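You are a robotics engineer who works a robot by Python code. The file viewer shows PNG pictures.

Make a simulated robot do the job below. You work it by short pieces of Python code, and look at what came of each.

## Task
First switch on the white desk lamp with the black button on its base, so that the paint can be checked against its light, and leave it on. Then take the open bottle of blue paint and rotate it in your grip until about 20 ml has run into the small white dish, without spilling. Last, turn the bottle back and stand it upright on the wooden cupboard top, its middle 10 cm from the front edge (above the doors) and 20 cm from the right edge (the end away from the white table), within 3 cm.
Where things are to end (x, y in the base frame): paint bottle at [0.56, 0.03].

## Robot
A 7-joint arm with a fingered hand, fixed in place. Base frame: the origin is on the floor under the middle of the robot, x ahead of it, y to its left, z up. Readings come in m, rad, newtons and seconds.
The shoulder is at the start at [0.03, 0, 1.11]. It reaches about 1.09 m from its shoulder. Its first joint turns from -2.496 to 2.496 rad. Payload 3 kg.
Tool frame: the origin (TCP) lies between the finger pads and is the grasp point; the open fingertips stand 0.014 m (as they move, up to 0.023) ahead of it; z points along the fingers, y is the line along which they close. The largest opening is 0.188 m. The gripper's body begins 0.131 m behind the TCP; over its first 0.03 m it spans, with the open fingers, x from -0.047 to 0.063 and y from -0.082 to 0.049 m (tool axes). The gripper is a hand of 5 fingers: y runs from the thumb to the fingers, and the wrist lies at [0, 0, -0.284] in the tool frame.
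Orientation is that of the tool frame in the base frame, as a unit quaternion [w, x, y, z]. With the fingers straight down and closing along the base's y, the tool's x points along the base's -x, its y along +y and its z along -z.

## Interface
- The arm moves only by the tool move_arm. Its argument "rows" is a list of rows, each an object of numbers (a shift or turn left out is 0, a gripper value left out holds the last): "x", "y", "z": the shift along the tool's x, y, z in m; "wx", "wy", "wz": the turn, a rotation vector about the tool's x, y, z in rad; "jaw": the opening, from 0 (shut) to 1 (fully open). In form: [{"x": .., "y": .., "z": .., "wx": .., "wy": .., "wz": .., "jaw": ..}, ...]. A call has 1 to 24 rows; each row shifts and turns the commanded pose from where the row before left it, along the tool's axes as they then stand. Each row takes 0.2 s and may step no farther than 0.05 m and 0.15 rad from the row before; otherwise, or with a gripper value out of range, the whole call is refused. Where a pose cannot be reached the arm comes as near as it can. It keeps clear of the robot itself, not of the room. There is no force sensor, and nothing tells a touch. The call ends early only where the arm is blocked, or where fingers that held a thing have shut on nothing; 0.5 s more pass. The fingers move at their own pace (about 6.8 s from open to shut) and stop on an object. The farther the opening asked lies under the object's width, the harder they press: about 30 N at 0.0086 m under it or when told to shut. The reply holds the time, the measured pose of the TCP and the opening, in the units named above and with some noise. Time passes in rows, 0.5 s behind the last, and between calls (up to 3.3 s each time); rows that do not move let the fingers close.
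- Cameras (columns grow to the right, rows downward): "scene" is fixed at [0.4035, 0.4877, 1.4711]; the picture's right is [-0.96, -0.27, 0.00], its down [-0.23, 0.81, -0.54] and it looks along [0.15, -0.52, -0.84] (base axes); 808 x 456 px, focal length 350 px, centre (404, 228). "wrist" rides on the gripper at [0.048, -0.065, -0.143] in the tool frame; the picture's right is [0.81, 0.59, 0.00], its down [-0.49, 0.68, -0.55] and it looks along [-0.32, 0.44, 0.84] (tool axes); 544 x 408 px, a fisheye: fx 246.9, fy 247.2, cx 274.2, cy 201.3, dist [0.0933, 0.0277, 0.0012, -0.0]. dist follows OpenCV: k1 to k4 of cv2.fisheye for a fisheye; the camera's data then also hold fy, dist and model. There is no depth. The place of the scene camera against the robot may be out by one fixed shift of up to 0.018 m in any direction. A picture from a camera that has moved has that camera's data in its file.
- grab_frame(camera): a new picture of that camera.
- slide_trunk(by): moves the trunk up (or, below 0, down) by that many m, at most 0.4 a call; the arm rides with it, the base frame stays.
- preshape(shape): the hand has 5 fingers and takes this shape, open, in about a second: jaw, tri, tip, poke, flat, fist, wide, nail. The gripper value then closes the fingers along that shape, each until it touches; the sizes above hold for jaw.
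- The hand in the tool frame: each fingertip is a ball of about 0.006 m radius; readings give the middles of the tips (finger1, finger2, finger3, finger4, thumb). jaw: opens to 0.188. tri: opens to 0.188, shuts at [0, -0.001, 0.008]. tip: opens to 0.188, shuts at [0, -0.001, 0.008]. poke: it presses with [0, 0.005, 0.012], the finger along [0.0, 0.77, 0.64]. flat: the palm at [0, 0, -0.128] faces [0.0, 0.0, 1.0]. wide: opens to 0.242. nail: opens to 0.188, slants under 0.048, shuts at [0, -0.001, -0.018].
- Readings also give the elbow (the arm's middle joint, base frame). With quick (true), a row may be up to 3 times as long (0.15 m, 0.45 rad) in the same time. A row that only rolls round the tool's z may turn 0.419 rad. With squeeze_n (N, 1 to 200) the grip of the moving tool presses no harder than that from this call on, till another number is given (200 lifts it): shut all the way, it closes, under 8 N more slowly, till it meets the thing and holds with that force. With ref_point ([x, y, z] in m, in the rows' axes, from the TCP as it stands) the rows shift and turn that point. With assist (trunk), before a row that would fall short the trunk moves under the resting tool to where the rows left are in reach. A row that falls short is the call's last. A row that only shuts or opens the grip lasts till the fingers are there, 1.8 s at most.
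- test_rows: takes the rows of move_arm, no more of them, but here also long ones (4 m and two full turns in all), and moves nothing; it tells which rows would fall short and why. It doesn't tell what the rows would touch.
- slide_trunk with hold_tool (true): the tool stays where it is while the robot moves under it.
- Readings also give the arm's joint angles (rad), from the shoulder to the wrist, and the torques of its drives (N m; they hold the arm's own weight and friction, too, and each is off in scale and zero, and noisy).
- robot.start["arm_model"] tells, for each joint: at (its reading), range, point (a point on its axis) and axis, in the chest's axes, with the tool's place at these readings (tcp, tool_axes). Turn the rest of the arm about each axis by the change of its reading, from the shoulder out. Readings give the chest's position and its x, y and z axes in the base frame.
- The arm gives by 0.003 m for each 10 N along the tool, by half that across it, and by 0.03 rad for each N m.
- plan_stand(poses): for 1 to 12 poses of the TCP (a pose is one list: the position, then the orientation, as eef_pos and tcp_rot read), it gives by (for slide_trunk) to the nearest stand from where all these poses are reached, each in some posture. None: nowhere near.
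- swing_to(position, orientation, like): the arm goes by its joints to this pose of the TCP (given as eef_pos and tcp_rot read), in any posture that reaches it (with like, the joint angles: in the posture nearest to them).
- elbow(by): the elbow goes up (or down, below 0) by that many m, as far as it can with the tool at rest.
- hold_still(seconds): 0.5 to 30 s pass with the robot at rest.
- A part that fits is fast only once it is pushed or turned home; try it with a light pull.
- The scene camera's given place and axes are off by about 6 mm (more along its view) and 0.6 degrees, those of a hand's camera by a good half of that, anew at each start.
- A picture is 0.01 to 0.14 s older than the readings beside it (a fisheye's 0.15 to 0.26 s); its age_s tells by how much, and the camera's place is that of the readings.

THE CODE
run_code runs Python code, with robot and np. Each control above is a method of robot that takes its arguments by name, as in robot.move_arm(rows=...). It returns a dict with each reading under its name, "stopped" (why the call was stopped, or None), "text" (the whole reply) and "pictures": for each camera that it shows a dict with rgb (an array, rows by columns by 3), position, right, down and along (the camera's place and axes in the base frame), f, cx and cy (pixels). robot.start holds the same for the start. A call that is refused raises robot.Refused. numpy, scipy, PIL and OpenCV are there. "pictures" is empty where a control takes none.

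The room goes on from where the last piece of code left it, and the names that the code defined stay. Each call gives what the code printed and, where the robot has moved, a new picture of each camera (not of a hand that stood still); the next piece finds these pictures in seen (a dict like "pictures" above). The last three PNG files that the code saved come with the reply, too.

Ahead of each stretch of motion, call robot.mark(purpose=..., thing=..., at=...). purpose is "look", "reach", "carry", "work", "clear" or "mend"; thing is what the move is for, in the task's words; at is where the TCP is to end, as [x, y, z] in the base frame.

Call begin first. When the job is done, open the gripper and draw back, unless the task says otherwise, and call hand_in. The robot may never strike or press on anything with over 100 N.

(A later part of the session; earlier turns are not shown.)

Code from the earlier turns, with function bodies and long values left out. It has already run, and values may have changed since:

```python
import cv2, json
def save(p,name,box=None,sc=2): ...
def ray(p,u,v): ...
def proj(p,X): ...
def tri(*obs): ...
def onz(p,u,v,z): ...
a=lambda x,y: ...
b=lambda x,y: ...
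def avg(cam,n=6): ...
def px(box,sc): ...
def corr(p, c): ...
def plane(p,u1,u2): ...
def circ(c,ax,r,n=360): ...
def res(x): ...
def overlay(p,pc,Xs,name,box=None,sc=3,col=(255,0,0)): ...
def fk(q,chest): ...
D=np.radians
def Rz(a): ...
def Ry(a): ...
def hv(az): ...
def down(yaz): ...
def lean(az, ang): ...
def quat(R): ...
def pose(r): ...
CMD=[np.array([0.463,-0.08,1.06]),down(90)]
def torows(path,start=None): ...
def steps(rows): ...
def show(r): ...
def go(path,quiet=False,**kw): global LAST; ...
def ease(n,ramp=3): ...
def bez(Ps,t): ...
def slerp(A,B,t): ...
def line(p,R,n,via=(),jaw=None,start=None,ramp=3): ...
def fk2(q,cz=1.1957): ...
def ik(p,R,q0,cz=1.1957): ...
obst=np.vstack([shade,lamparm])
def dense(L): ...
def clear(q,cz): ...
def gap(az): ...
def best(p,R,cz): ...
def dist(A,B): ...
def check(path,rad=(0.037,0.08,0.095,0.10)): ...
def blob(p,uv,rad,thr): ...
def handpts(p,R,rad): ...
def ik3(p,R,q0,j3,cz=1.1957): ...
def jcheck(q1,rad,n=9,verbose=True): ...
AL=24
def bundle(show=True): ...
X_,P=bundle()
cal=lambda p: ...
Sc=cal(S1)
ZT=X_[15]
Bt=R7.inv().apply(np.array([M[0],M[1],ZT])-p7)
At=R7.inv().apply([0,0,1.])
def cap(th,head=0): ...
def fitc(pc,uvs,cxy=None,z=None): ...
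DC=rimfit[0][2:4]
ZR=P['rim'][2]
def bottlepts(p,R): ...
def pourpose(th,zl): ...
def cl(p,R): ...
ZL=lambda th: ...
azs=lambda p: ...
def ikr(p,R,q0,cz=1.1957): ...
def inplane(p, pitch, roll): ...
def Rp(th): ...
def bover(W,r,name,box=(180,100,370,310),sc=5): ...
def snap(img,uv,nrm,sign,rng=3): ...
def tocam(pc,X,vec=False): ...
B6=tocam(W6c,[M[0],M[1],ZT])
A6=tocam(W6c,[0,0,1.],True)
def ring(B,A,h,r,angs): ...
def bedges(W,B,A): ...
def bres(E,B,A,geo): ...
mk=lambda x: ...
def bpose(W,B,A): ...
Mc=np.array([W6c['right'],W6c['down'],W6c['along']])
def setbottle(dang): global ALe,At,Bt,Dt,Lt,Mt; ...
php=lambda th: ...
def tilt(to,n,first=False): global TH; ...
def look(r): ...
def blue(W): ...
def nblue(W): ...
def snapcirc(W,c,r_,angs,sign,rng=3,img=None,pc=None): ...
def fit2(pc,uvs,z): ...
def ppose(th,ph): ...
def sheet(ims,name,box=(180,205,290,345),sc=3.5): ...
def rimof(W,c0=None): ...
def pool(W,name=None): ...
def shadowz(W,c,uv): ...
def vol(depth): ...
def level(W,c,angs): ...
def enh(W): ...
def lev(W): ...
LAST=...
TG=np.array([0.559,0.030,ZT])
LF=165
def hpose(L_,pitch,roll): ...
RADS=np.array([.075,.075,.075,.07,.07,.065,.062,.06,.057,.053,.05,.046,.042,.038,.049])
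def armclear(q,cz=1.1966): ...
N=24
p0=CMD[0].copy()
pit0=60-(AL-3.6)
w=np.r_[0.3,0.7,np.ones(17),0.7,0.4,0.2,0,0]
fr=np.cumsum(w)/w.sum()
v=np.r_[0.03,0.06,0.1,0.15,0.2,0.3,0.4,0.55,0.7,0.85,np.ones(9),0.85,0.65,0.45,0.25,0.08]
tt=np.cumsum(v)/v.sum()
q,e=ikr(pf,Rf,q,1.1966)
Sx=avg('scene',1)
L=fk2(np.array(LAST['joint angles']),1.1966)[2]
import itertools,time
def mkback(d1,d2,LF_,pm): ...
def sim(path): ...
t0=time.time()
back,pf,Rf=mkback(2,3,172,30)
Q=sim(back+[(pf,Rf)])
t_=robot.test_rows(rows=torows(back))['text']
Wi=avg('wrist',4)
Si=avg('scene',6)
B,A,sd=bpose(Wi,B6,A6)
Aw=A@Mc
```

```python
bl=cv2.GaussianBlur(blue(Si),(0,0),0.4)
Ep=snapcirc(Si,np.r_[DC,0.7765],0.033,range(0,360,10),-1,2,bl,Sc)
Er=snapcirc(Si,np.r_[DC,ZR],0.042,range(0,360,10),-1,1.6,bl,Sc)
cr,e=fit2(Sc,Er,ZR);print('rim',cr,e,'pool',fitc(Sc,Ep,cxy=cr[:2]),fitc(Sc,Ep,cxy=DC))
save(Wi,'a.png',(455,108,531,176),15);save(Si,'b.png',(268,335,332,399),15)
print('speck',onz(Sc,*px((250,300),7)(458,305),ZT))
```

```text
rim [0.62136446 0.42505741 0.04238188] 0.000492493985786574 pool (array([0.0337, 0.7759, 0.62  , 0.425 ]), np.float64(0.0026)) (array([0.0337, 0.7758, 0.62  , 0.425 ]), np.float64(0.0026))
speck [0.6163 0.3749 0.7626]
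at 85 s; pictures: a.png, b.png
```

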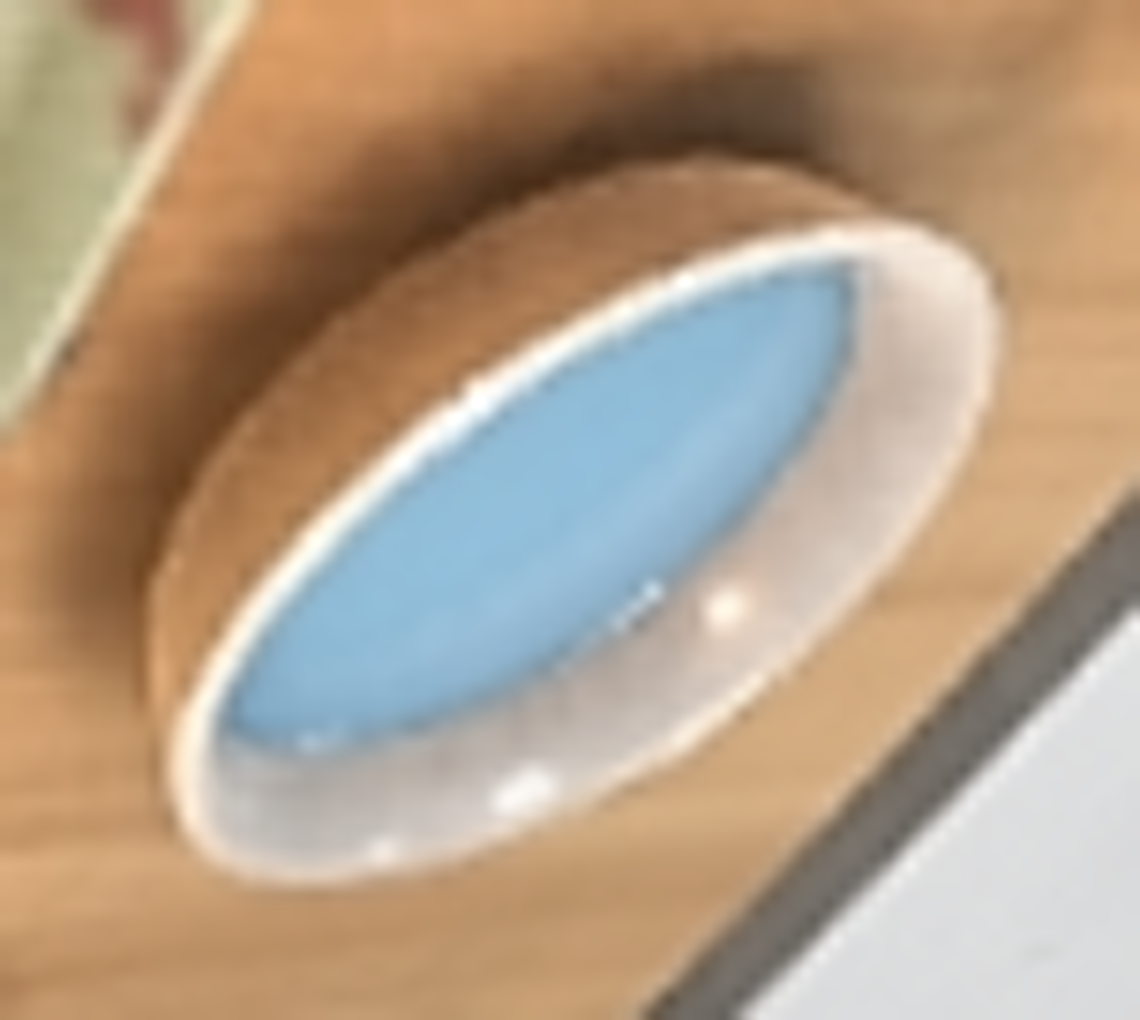

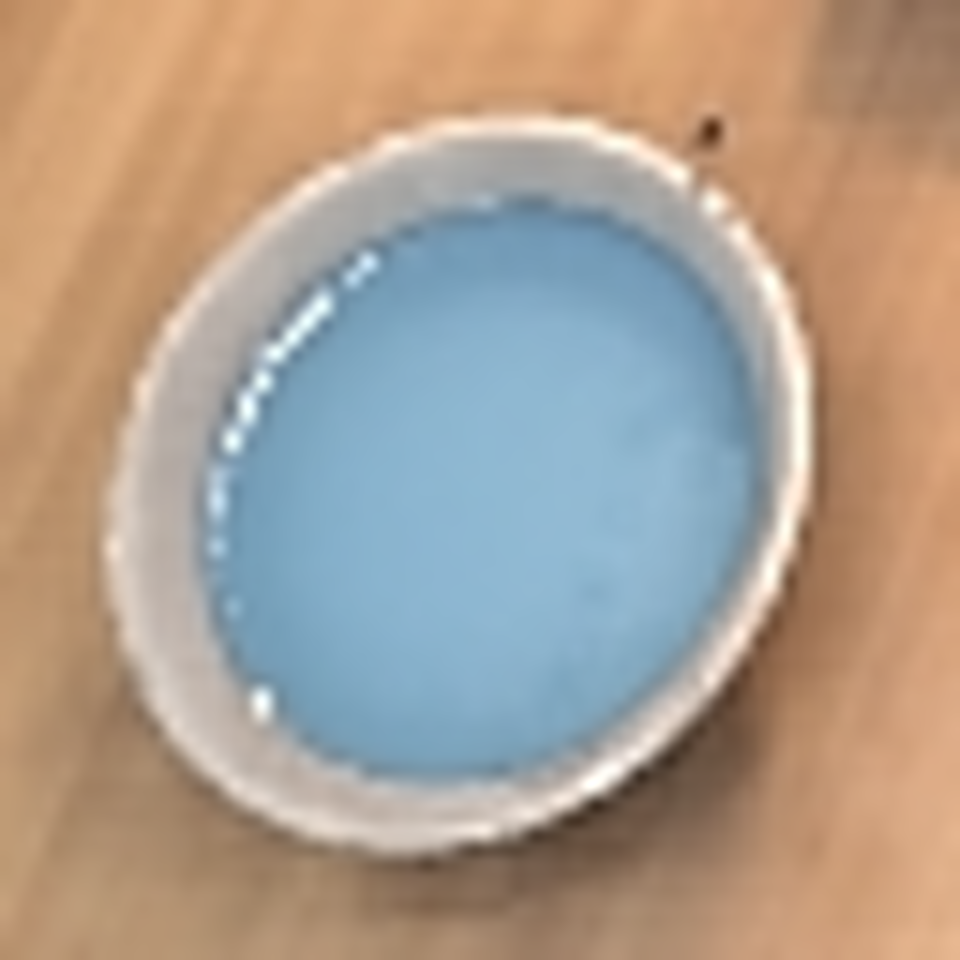

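```python
n15=px((455,108),15);pc=cal(Wi)
Er=[n15(*q) for q in[(168,770),(200,680),(300,555),(450,405),(640,285),(800,226),(900,224),(975,262),(1002,335),(965,460),(860,595),(700,740),(520,838),(330,885),(220,868)]]
Ep=[n15(*q) for q in[(860,290),(848,360),(790,462),(690,570),(560,670),(430,732),(310,757),(240,745)]]
cr,e=fit2(pc,Er,ZR);print(cr,e,fitc(pc,Ep,cxy=cr[:2]))
for z in(0.775,0.776,0.777,0.778):print(z,np.round([np.linalg.norm(onz(pc,*q,z)[:2]-cr[:2]) for q in Ep],4))
Eo=[n15(*q) for q in[(148,620),(190,490),(290,350),(420,245),(560,180),(700,156),(820,182)]]
for h in(0.002,0.004,0.006,0.008,0.01,0.012,0.015):print(h,np.round([np.linalg.norm(onz(pc,*q,ZT+h)[:2]-cr[:2]) for q in Eo],4))
print('cap',tri((Sc,*a(945,327)),(pc,134.8,85.3)),P['cap'])
```

```text
[0.62126791 0.42021132 0.04232564] 0.0015091032886394087 (array([0.0345, 0.777 , 0.62  , 0.425 ]), np.float64(0.0009))
0.775 [0.0356 0.0364 0.0372 0.0382 0.0396 0.0391 0.0378 0.0361]
0.776 [0.035  0.0351 0.0355 0.036  0.0374 0.0372 0.0364 0.0355]
0.777 [0.0344 0.034  0.0336 0.0339 0.0352 0.0353 0.0352 0.0348]
0.778 [0.0339 0.033  0.032  0.0317 0.0331 0.0336 0.034  0.0342]
0.002 [0.0338 0.028  0.027  0.0273 0.028  0.0312 0.0387]
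0.004 [0.0337 0.0301 0.0303 0.0307 0.0306 0.0321 0.0376]
0.006 [0.0342 0.0324 0.0337 0.0341 0.0334 0.0335 0.0369]
0.008 [0.035  0.035  0.0371 0.0375 0.0363 0.0351 0.0366]
0.01 [0.0361 0.0376 0.0405 0.041  0.0393 0.0371 0.0368]
0.012 [0.0376 0.0405 0.0439 0.0444 0.0424 0.0393 0.0373]
0.015 [0.0404 0.045  0.0491 0.0495 0.0471 0.043  0.0388]
cap (array([0.5119, 0.0181, 0.7735]), [0.0001, 0.0001]) [0.5110785  0.02013643 0.77597139]
at 85 s; pictures: none, as the robot has not moved
```

```python
setbottle(-3.9);Rf=hpose(172,ALe,0);pf=np.array([0.5595,0.030,ZT-0.001])-Rf.apply(Bt)
path=back[18:23]+[(pf+[0,0,h],Rf) for h in(0.019,0.012,0.007,0.0035,0.0015,0)]
Q=sim(path);print(min(armclear(q) for q in Q),steps(torows(path)));assert min(armclear(q) for q in Q)>0.025
robot.mark(purpose='carry',thing='bottle of blue paint',at=pf.round(3).tolist())
r=go(path);p,R=pose(r);print('base',p+R.apply(Bt),R.apply(At))
Wj=avg('wrist',4);Sj=avg('scene',4);B,A,sd=bpose(Wj,B6,A6);Aw=A@Mc;print('in hand',np.degrees(Aw@hv(38)),np.degrees(Aw@hv(128)),((B+.044*A-B6-.044*A6)@Mc).round(4),sd)
save(Sj,'a.png',(340,130,460,240),8);save(Wj,'b.png',(200,70,370,260),5)
```

```text
0.034 (11, np.float64(0.0294), np.float64(0.1214))
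time: 87.6
eef_pos: [0.5559, 0.0312, 0.8139]
tcp_rot: [0.173, 0.222, 0.959, 0.016]
grip_width: 0.0293
shape: jaw
fingertips: [[0.0193, -0.0067, 0.0087], [0.011, 0.0157, 0.007], [-0.0119, 0.0162, 0.0069], [-0.021, -0.0072, 0.0077], [0.0, -0.0198, 0.0068]]
joint angles: [0.093, 0.356, -0.29, 0.45, -0.625, -0.04, -0.014]
joint torques: [0.59, -12.9, 0.86, -0.53, 0.02, -0.08, 0.18]
elbow: [0.3897, 0.0733, 1.3044]
joints allow a turn about the tool's z of: [5.934, -4.189]
trunk travel left (down, up): [-0.219, 0.271]
chest position: [-0.0004, -0.001, 1.1966]
chest axes: [[1.0, 0.0, 0.0001], [0.0, 1.0, -0.0001], [-0.0001, 0.0001, 1.0]]
err [-0.      0.      0.0003] [ 0.12  0.07 -0.05]
base [0.55940689 0.03011514 0.76191359] [ 0.00267122 -0.00504536  0.9999837 ]
in hand -3.5956745519774356 0.17671028052194132 [0.0004 0.0006 0.0002] 0.21365597728023047
at 88 s; pictures: scene, wrist, a.png, b.png
```

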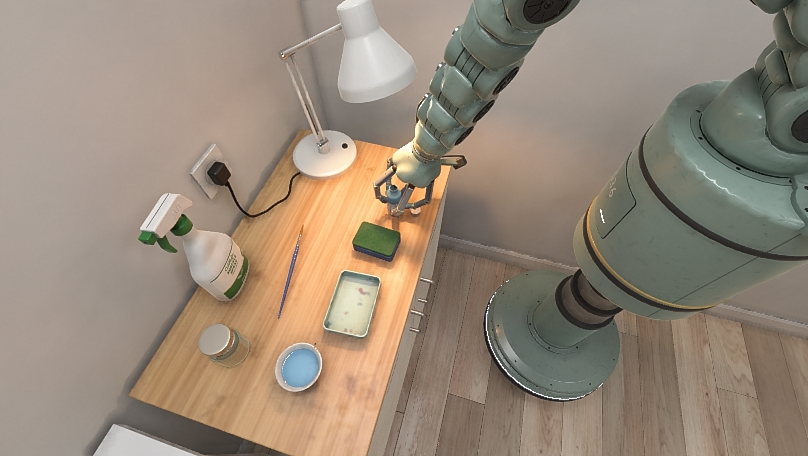

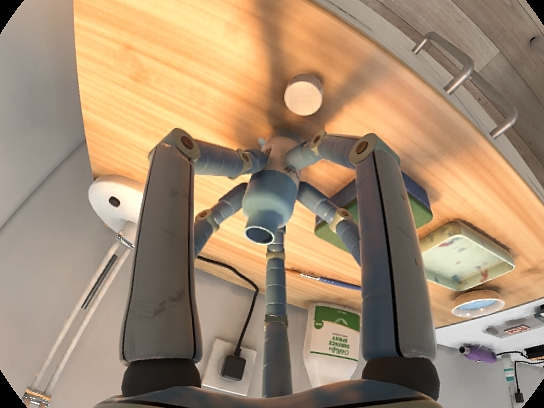

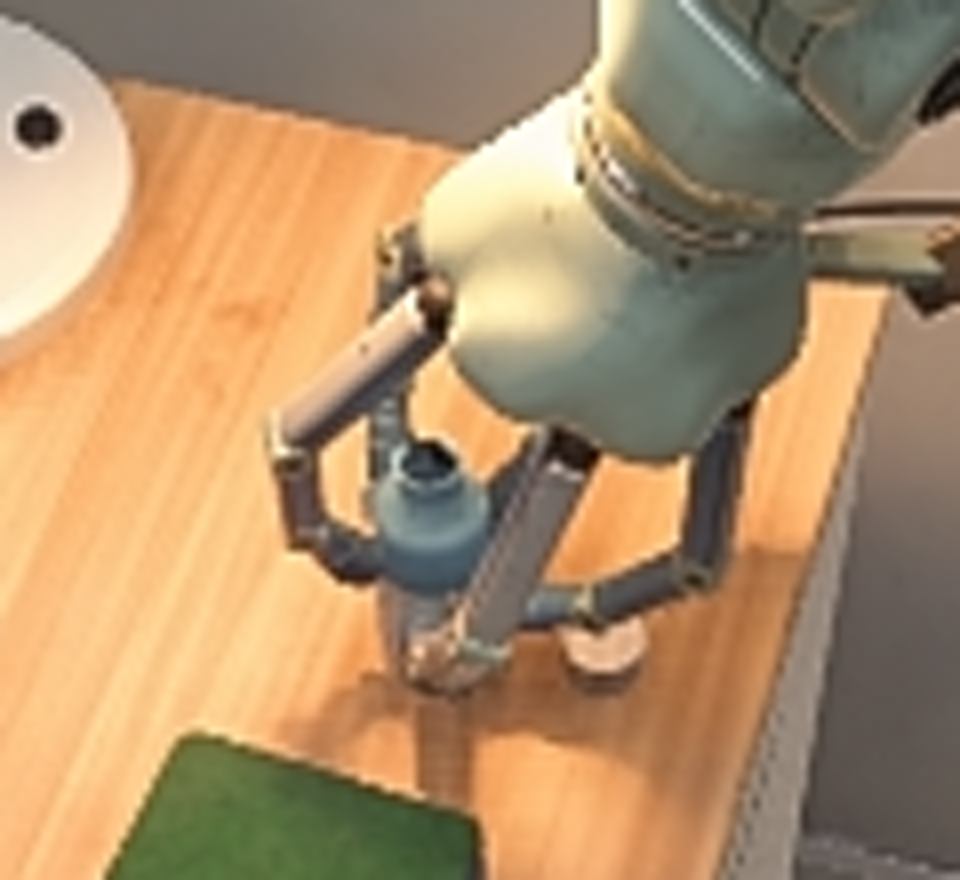

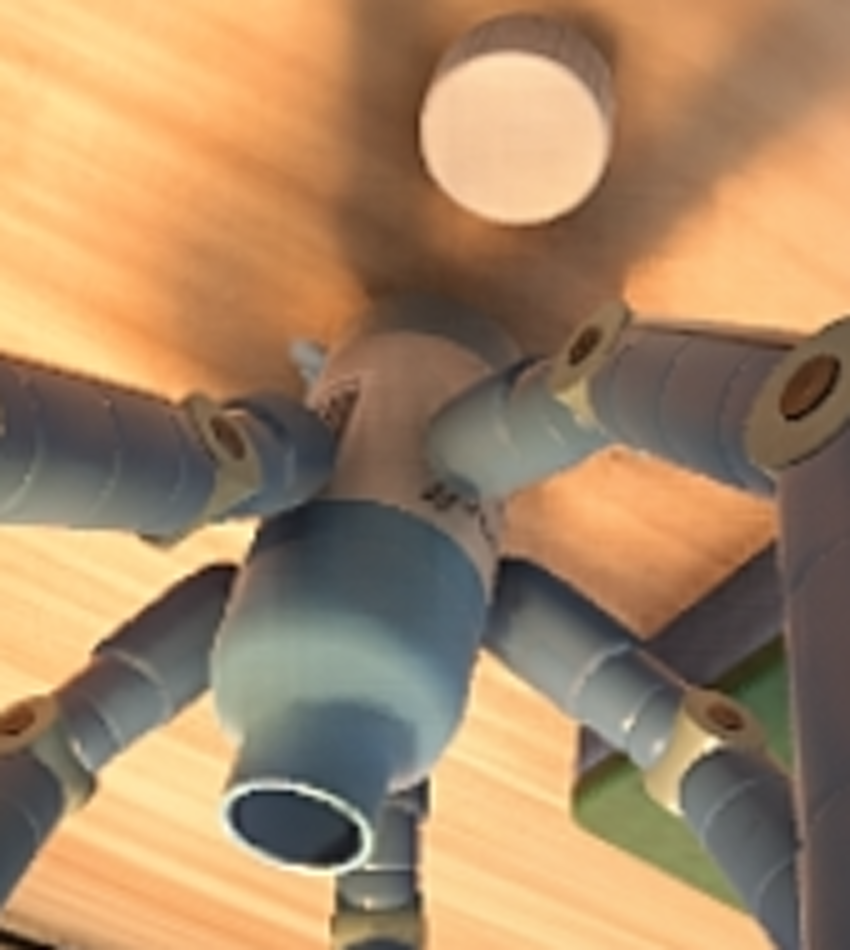

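```python
pq=np.array([0.465,0.045,0.94]);Rq=hpose(176,24,0)
ret=line(pq,Rq,8,via=[CMD[0]-Rf.apply([0,0,0.10])],jaw=0.65,ramp=2)
Q=sim(ret);print([armclear(q) for q in Q],Q[-1].round(2),min(dist(handpts(w_[0],w_[1],(0.037,0.08,0.08,0.07)),obst) for w_ in ret))
t_=robot.test_rows(rows=torows(ret))['text'];print(t_);assert t_.startswith('every') and min(armclear(q) for q in Q)>0.025
robot.mark(purpose='clear',thing='bottle of blue paint',at=pq.tolist())
r=go([(CMD[0],CMD[1],0.5)],quiet=True);print(r['grip_width'],r['fingertips'])
assert r['grip_width']>0.08
Wk=avg('wrist',3);B,A,sd=bpose(Wk,B6,A6);Aw=A@Mc;sh=(B+.044*A-B6-.044*A6)@Mc;print('after release',np.degrees(Aw@hv(38)),np.degrees(Aw@hv(128)),sh.round(4),sd)
assert np.linalg.norm(sh)<0.005 and sd<1
r=go(ret)
Wl=avg('wrist',4);Sl=avg('scene',6);save(Sl,'a.png',(100,100,500,456),3);save(Wl,'b.png',None,2.5)
```

```text
[0.037, 0.042, 0.047, 0.053, 0.056, 0.062, 0.069, 0.078, 0.083] [-0.19  0.18 -0.29  0.63 -0.6  -0.14  0.02] 0.08461376431024084
every row is in reach
fingertips at the last pose, as now bent (base frame): [[0.449, 0.046, 0.924], [0.464, 0.064, 0.931], [0.484, 0.055, 0.94], [0.484, 0.031, 0.94], [0.461, 0.026, 0.931]]
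0.0931 [[0.0502, -0.0153, 0.0072], [0.0314, 0.0426, 0.0066], [-0.032, 0.043, 0.0079], [-0.0495, -0.0157, 0.0086], [-0.0001, -0.0526, 0.0067]]
after release -3.743150768721152 -0.11781456373213593 [0.0002 0.0009 0.0004] 0.20129947378267368
time: 93.4
eef_pos: [0.4652, 0.043, 0.9386]
tcp_rot: [0.207, 0.185, 0.96, 0.028]
grip_width: 0.1177
shape: jaw
fingertips: [[0.0648, -0.0209, 0.0077], [0.0386, 0.0533, 0.0067], [-0.0399, 0.055, 0.0088], [-0.0645, -0.0212, 0.0083], [-0.0001, -0.0678, 0.0076]]
joint angles: [-0.182, 0.183, -0.288, 0.627, -0.593, -0.141, 0.002]
joint torques: [0.44, -9.67, 0.15, 0.77, 0.1, -0.19, 0.05]
elbow: [0.2845, 0.1238, 1.412]
joints allow a turn about the tool's z of: [5.76, -3.665]
trunk travel left (down, up): [-0.219, 0.271]
chest position: [-0.0003, -0.001, 1.1966]
chest axes: [[1.0, 0.0, 0.0], [0.0, 1.0, -0.0001], [0.0, 0.0001, 1.0]]
err [ 0.0002 -0.002  -0.0014] [ 0.24 -0.14  0.24]
at 93 s; pictures: scene, wrist, a.png, b.png
```

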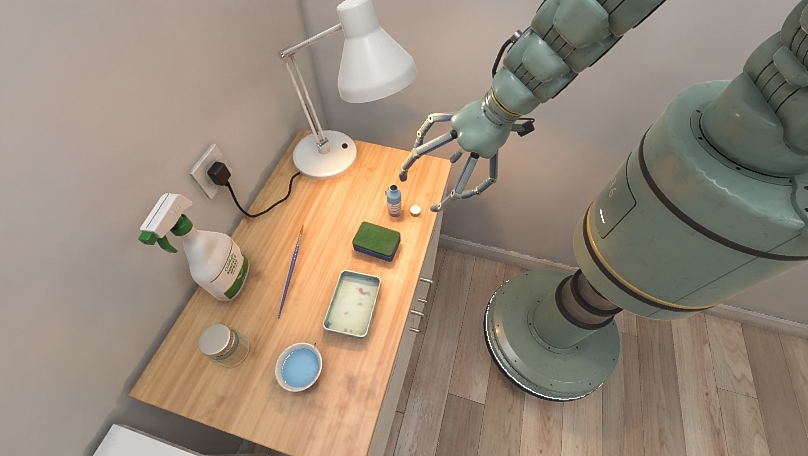

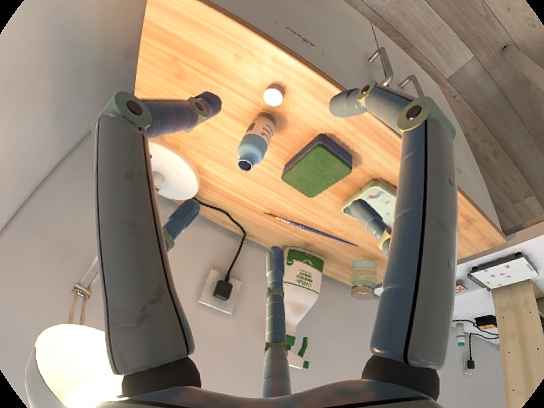

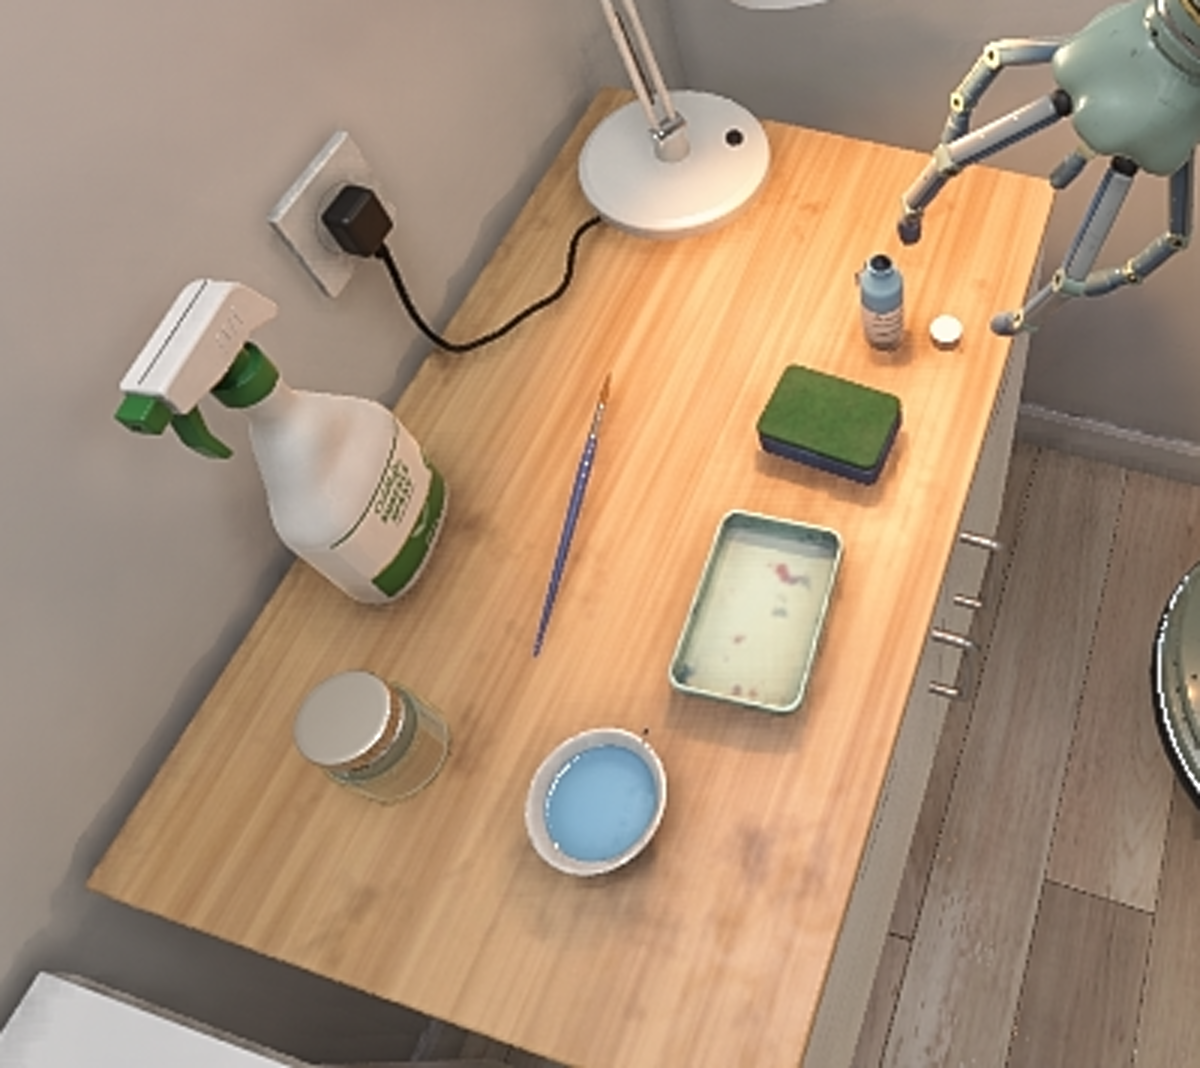

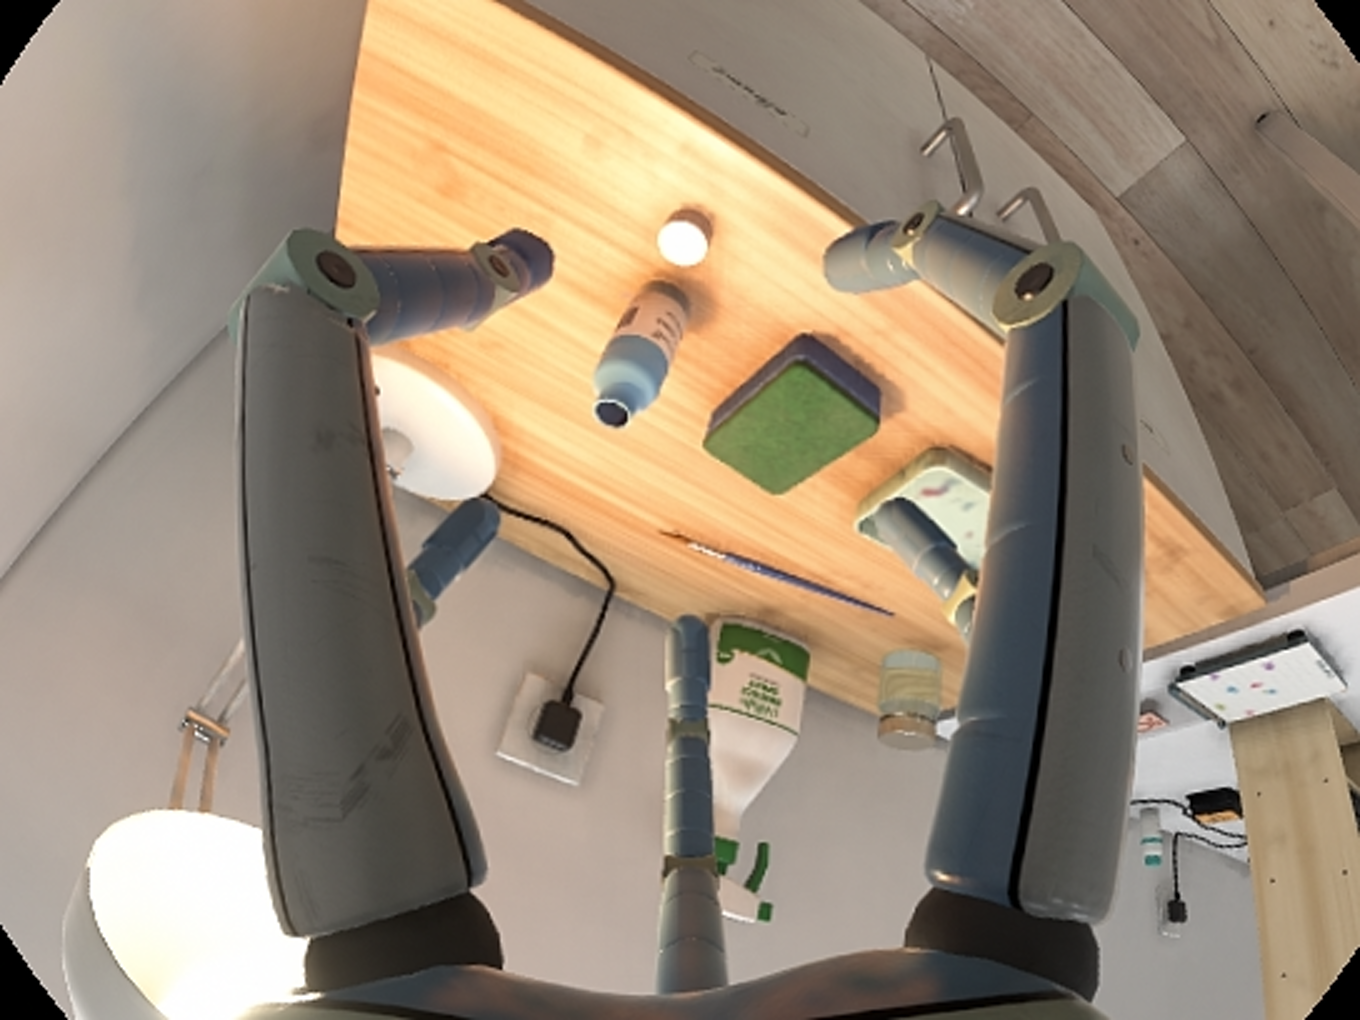

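```python
m,e=tri((Sc,*a(880,263)),(cal(Wl),*b(612,413)));print(m,e,'from front',m[0]-X_[16],'from right',m[1]-X_[17])
save(Sl,'a.png',(370,170,430,230),14);save(Wl,'b.png',(215,90,305,190),9)
d=np.abs(Sl['rgb']-Si['rgb']).max(2);save(np.repeat(np.clip(d*4,0,255)[...,None],3,2),'c.png',(100,0,500,456),2)
```

```text
[0.5611 0.0287 0.8501] [0.0001, 0.0001] from front 0.10175172129159477 from right 0.20062578333840633
at 93 s; pictures: a.png, b.png, c.png
```

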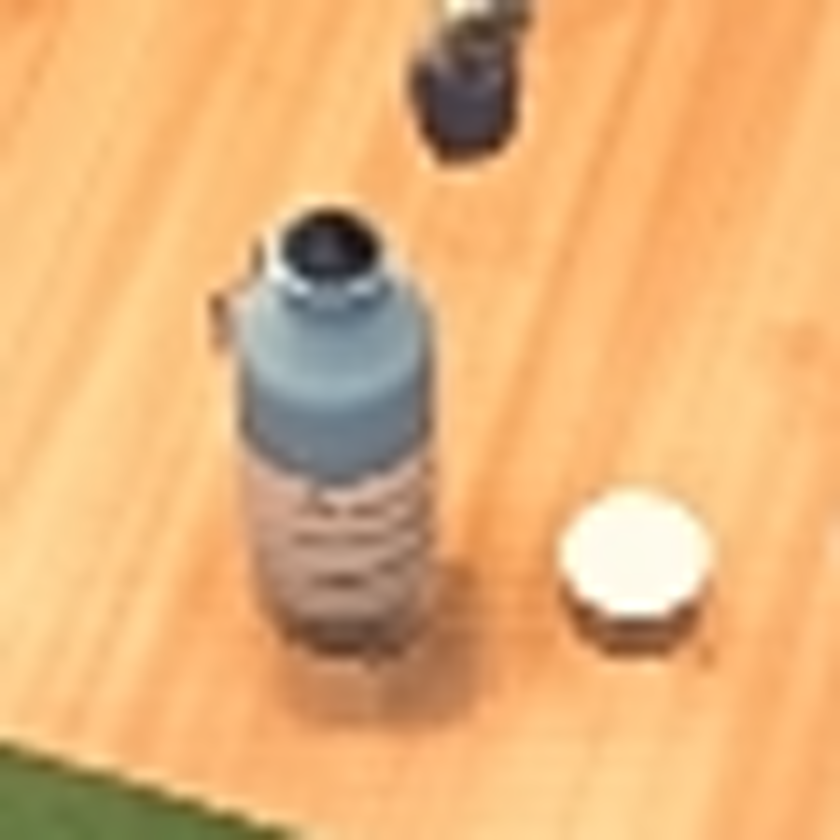

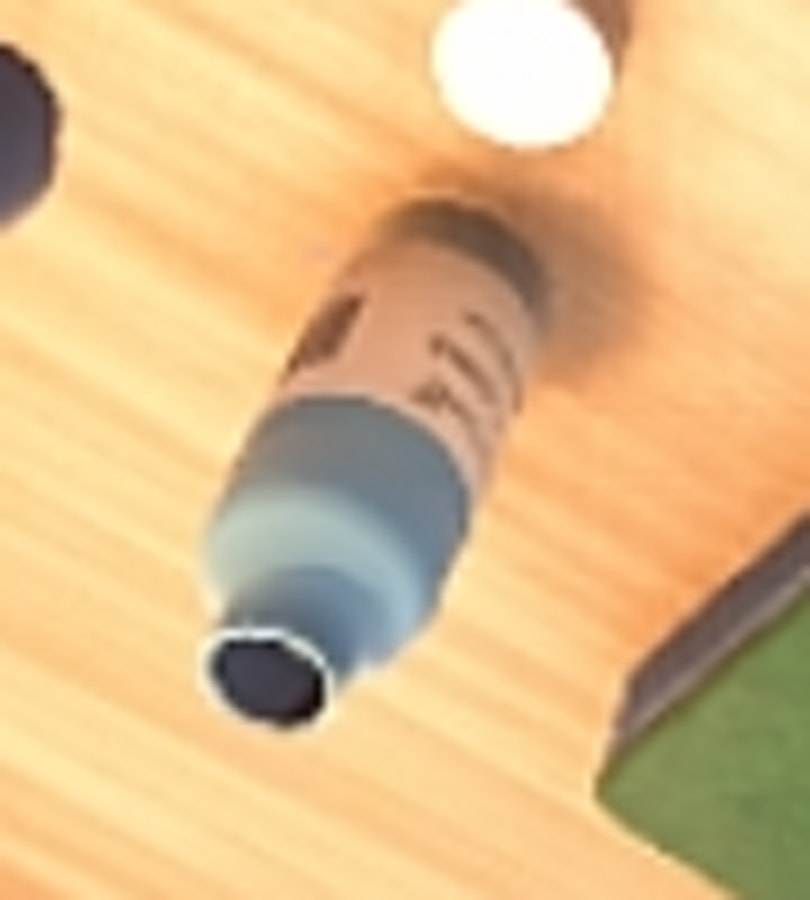

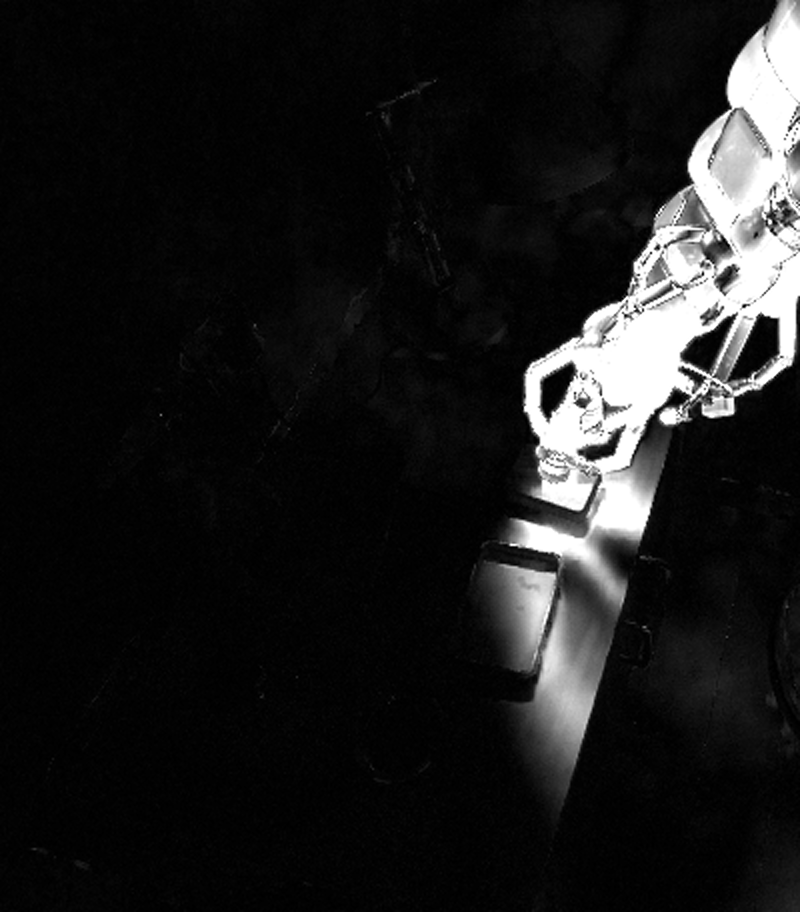

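Request:
hand_in()

```text
Handed in.
```

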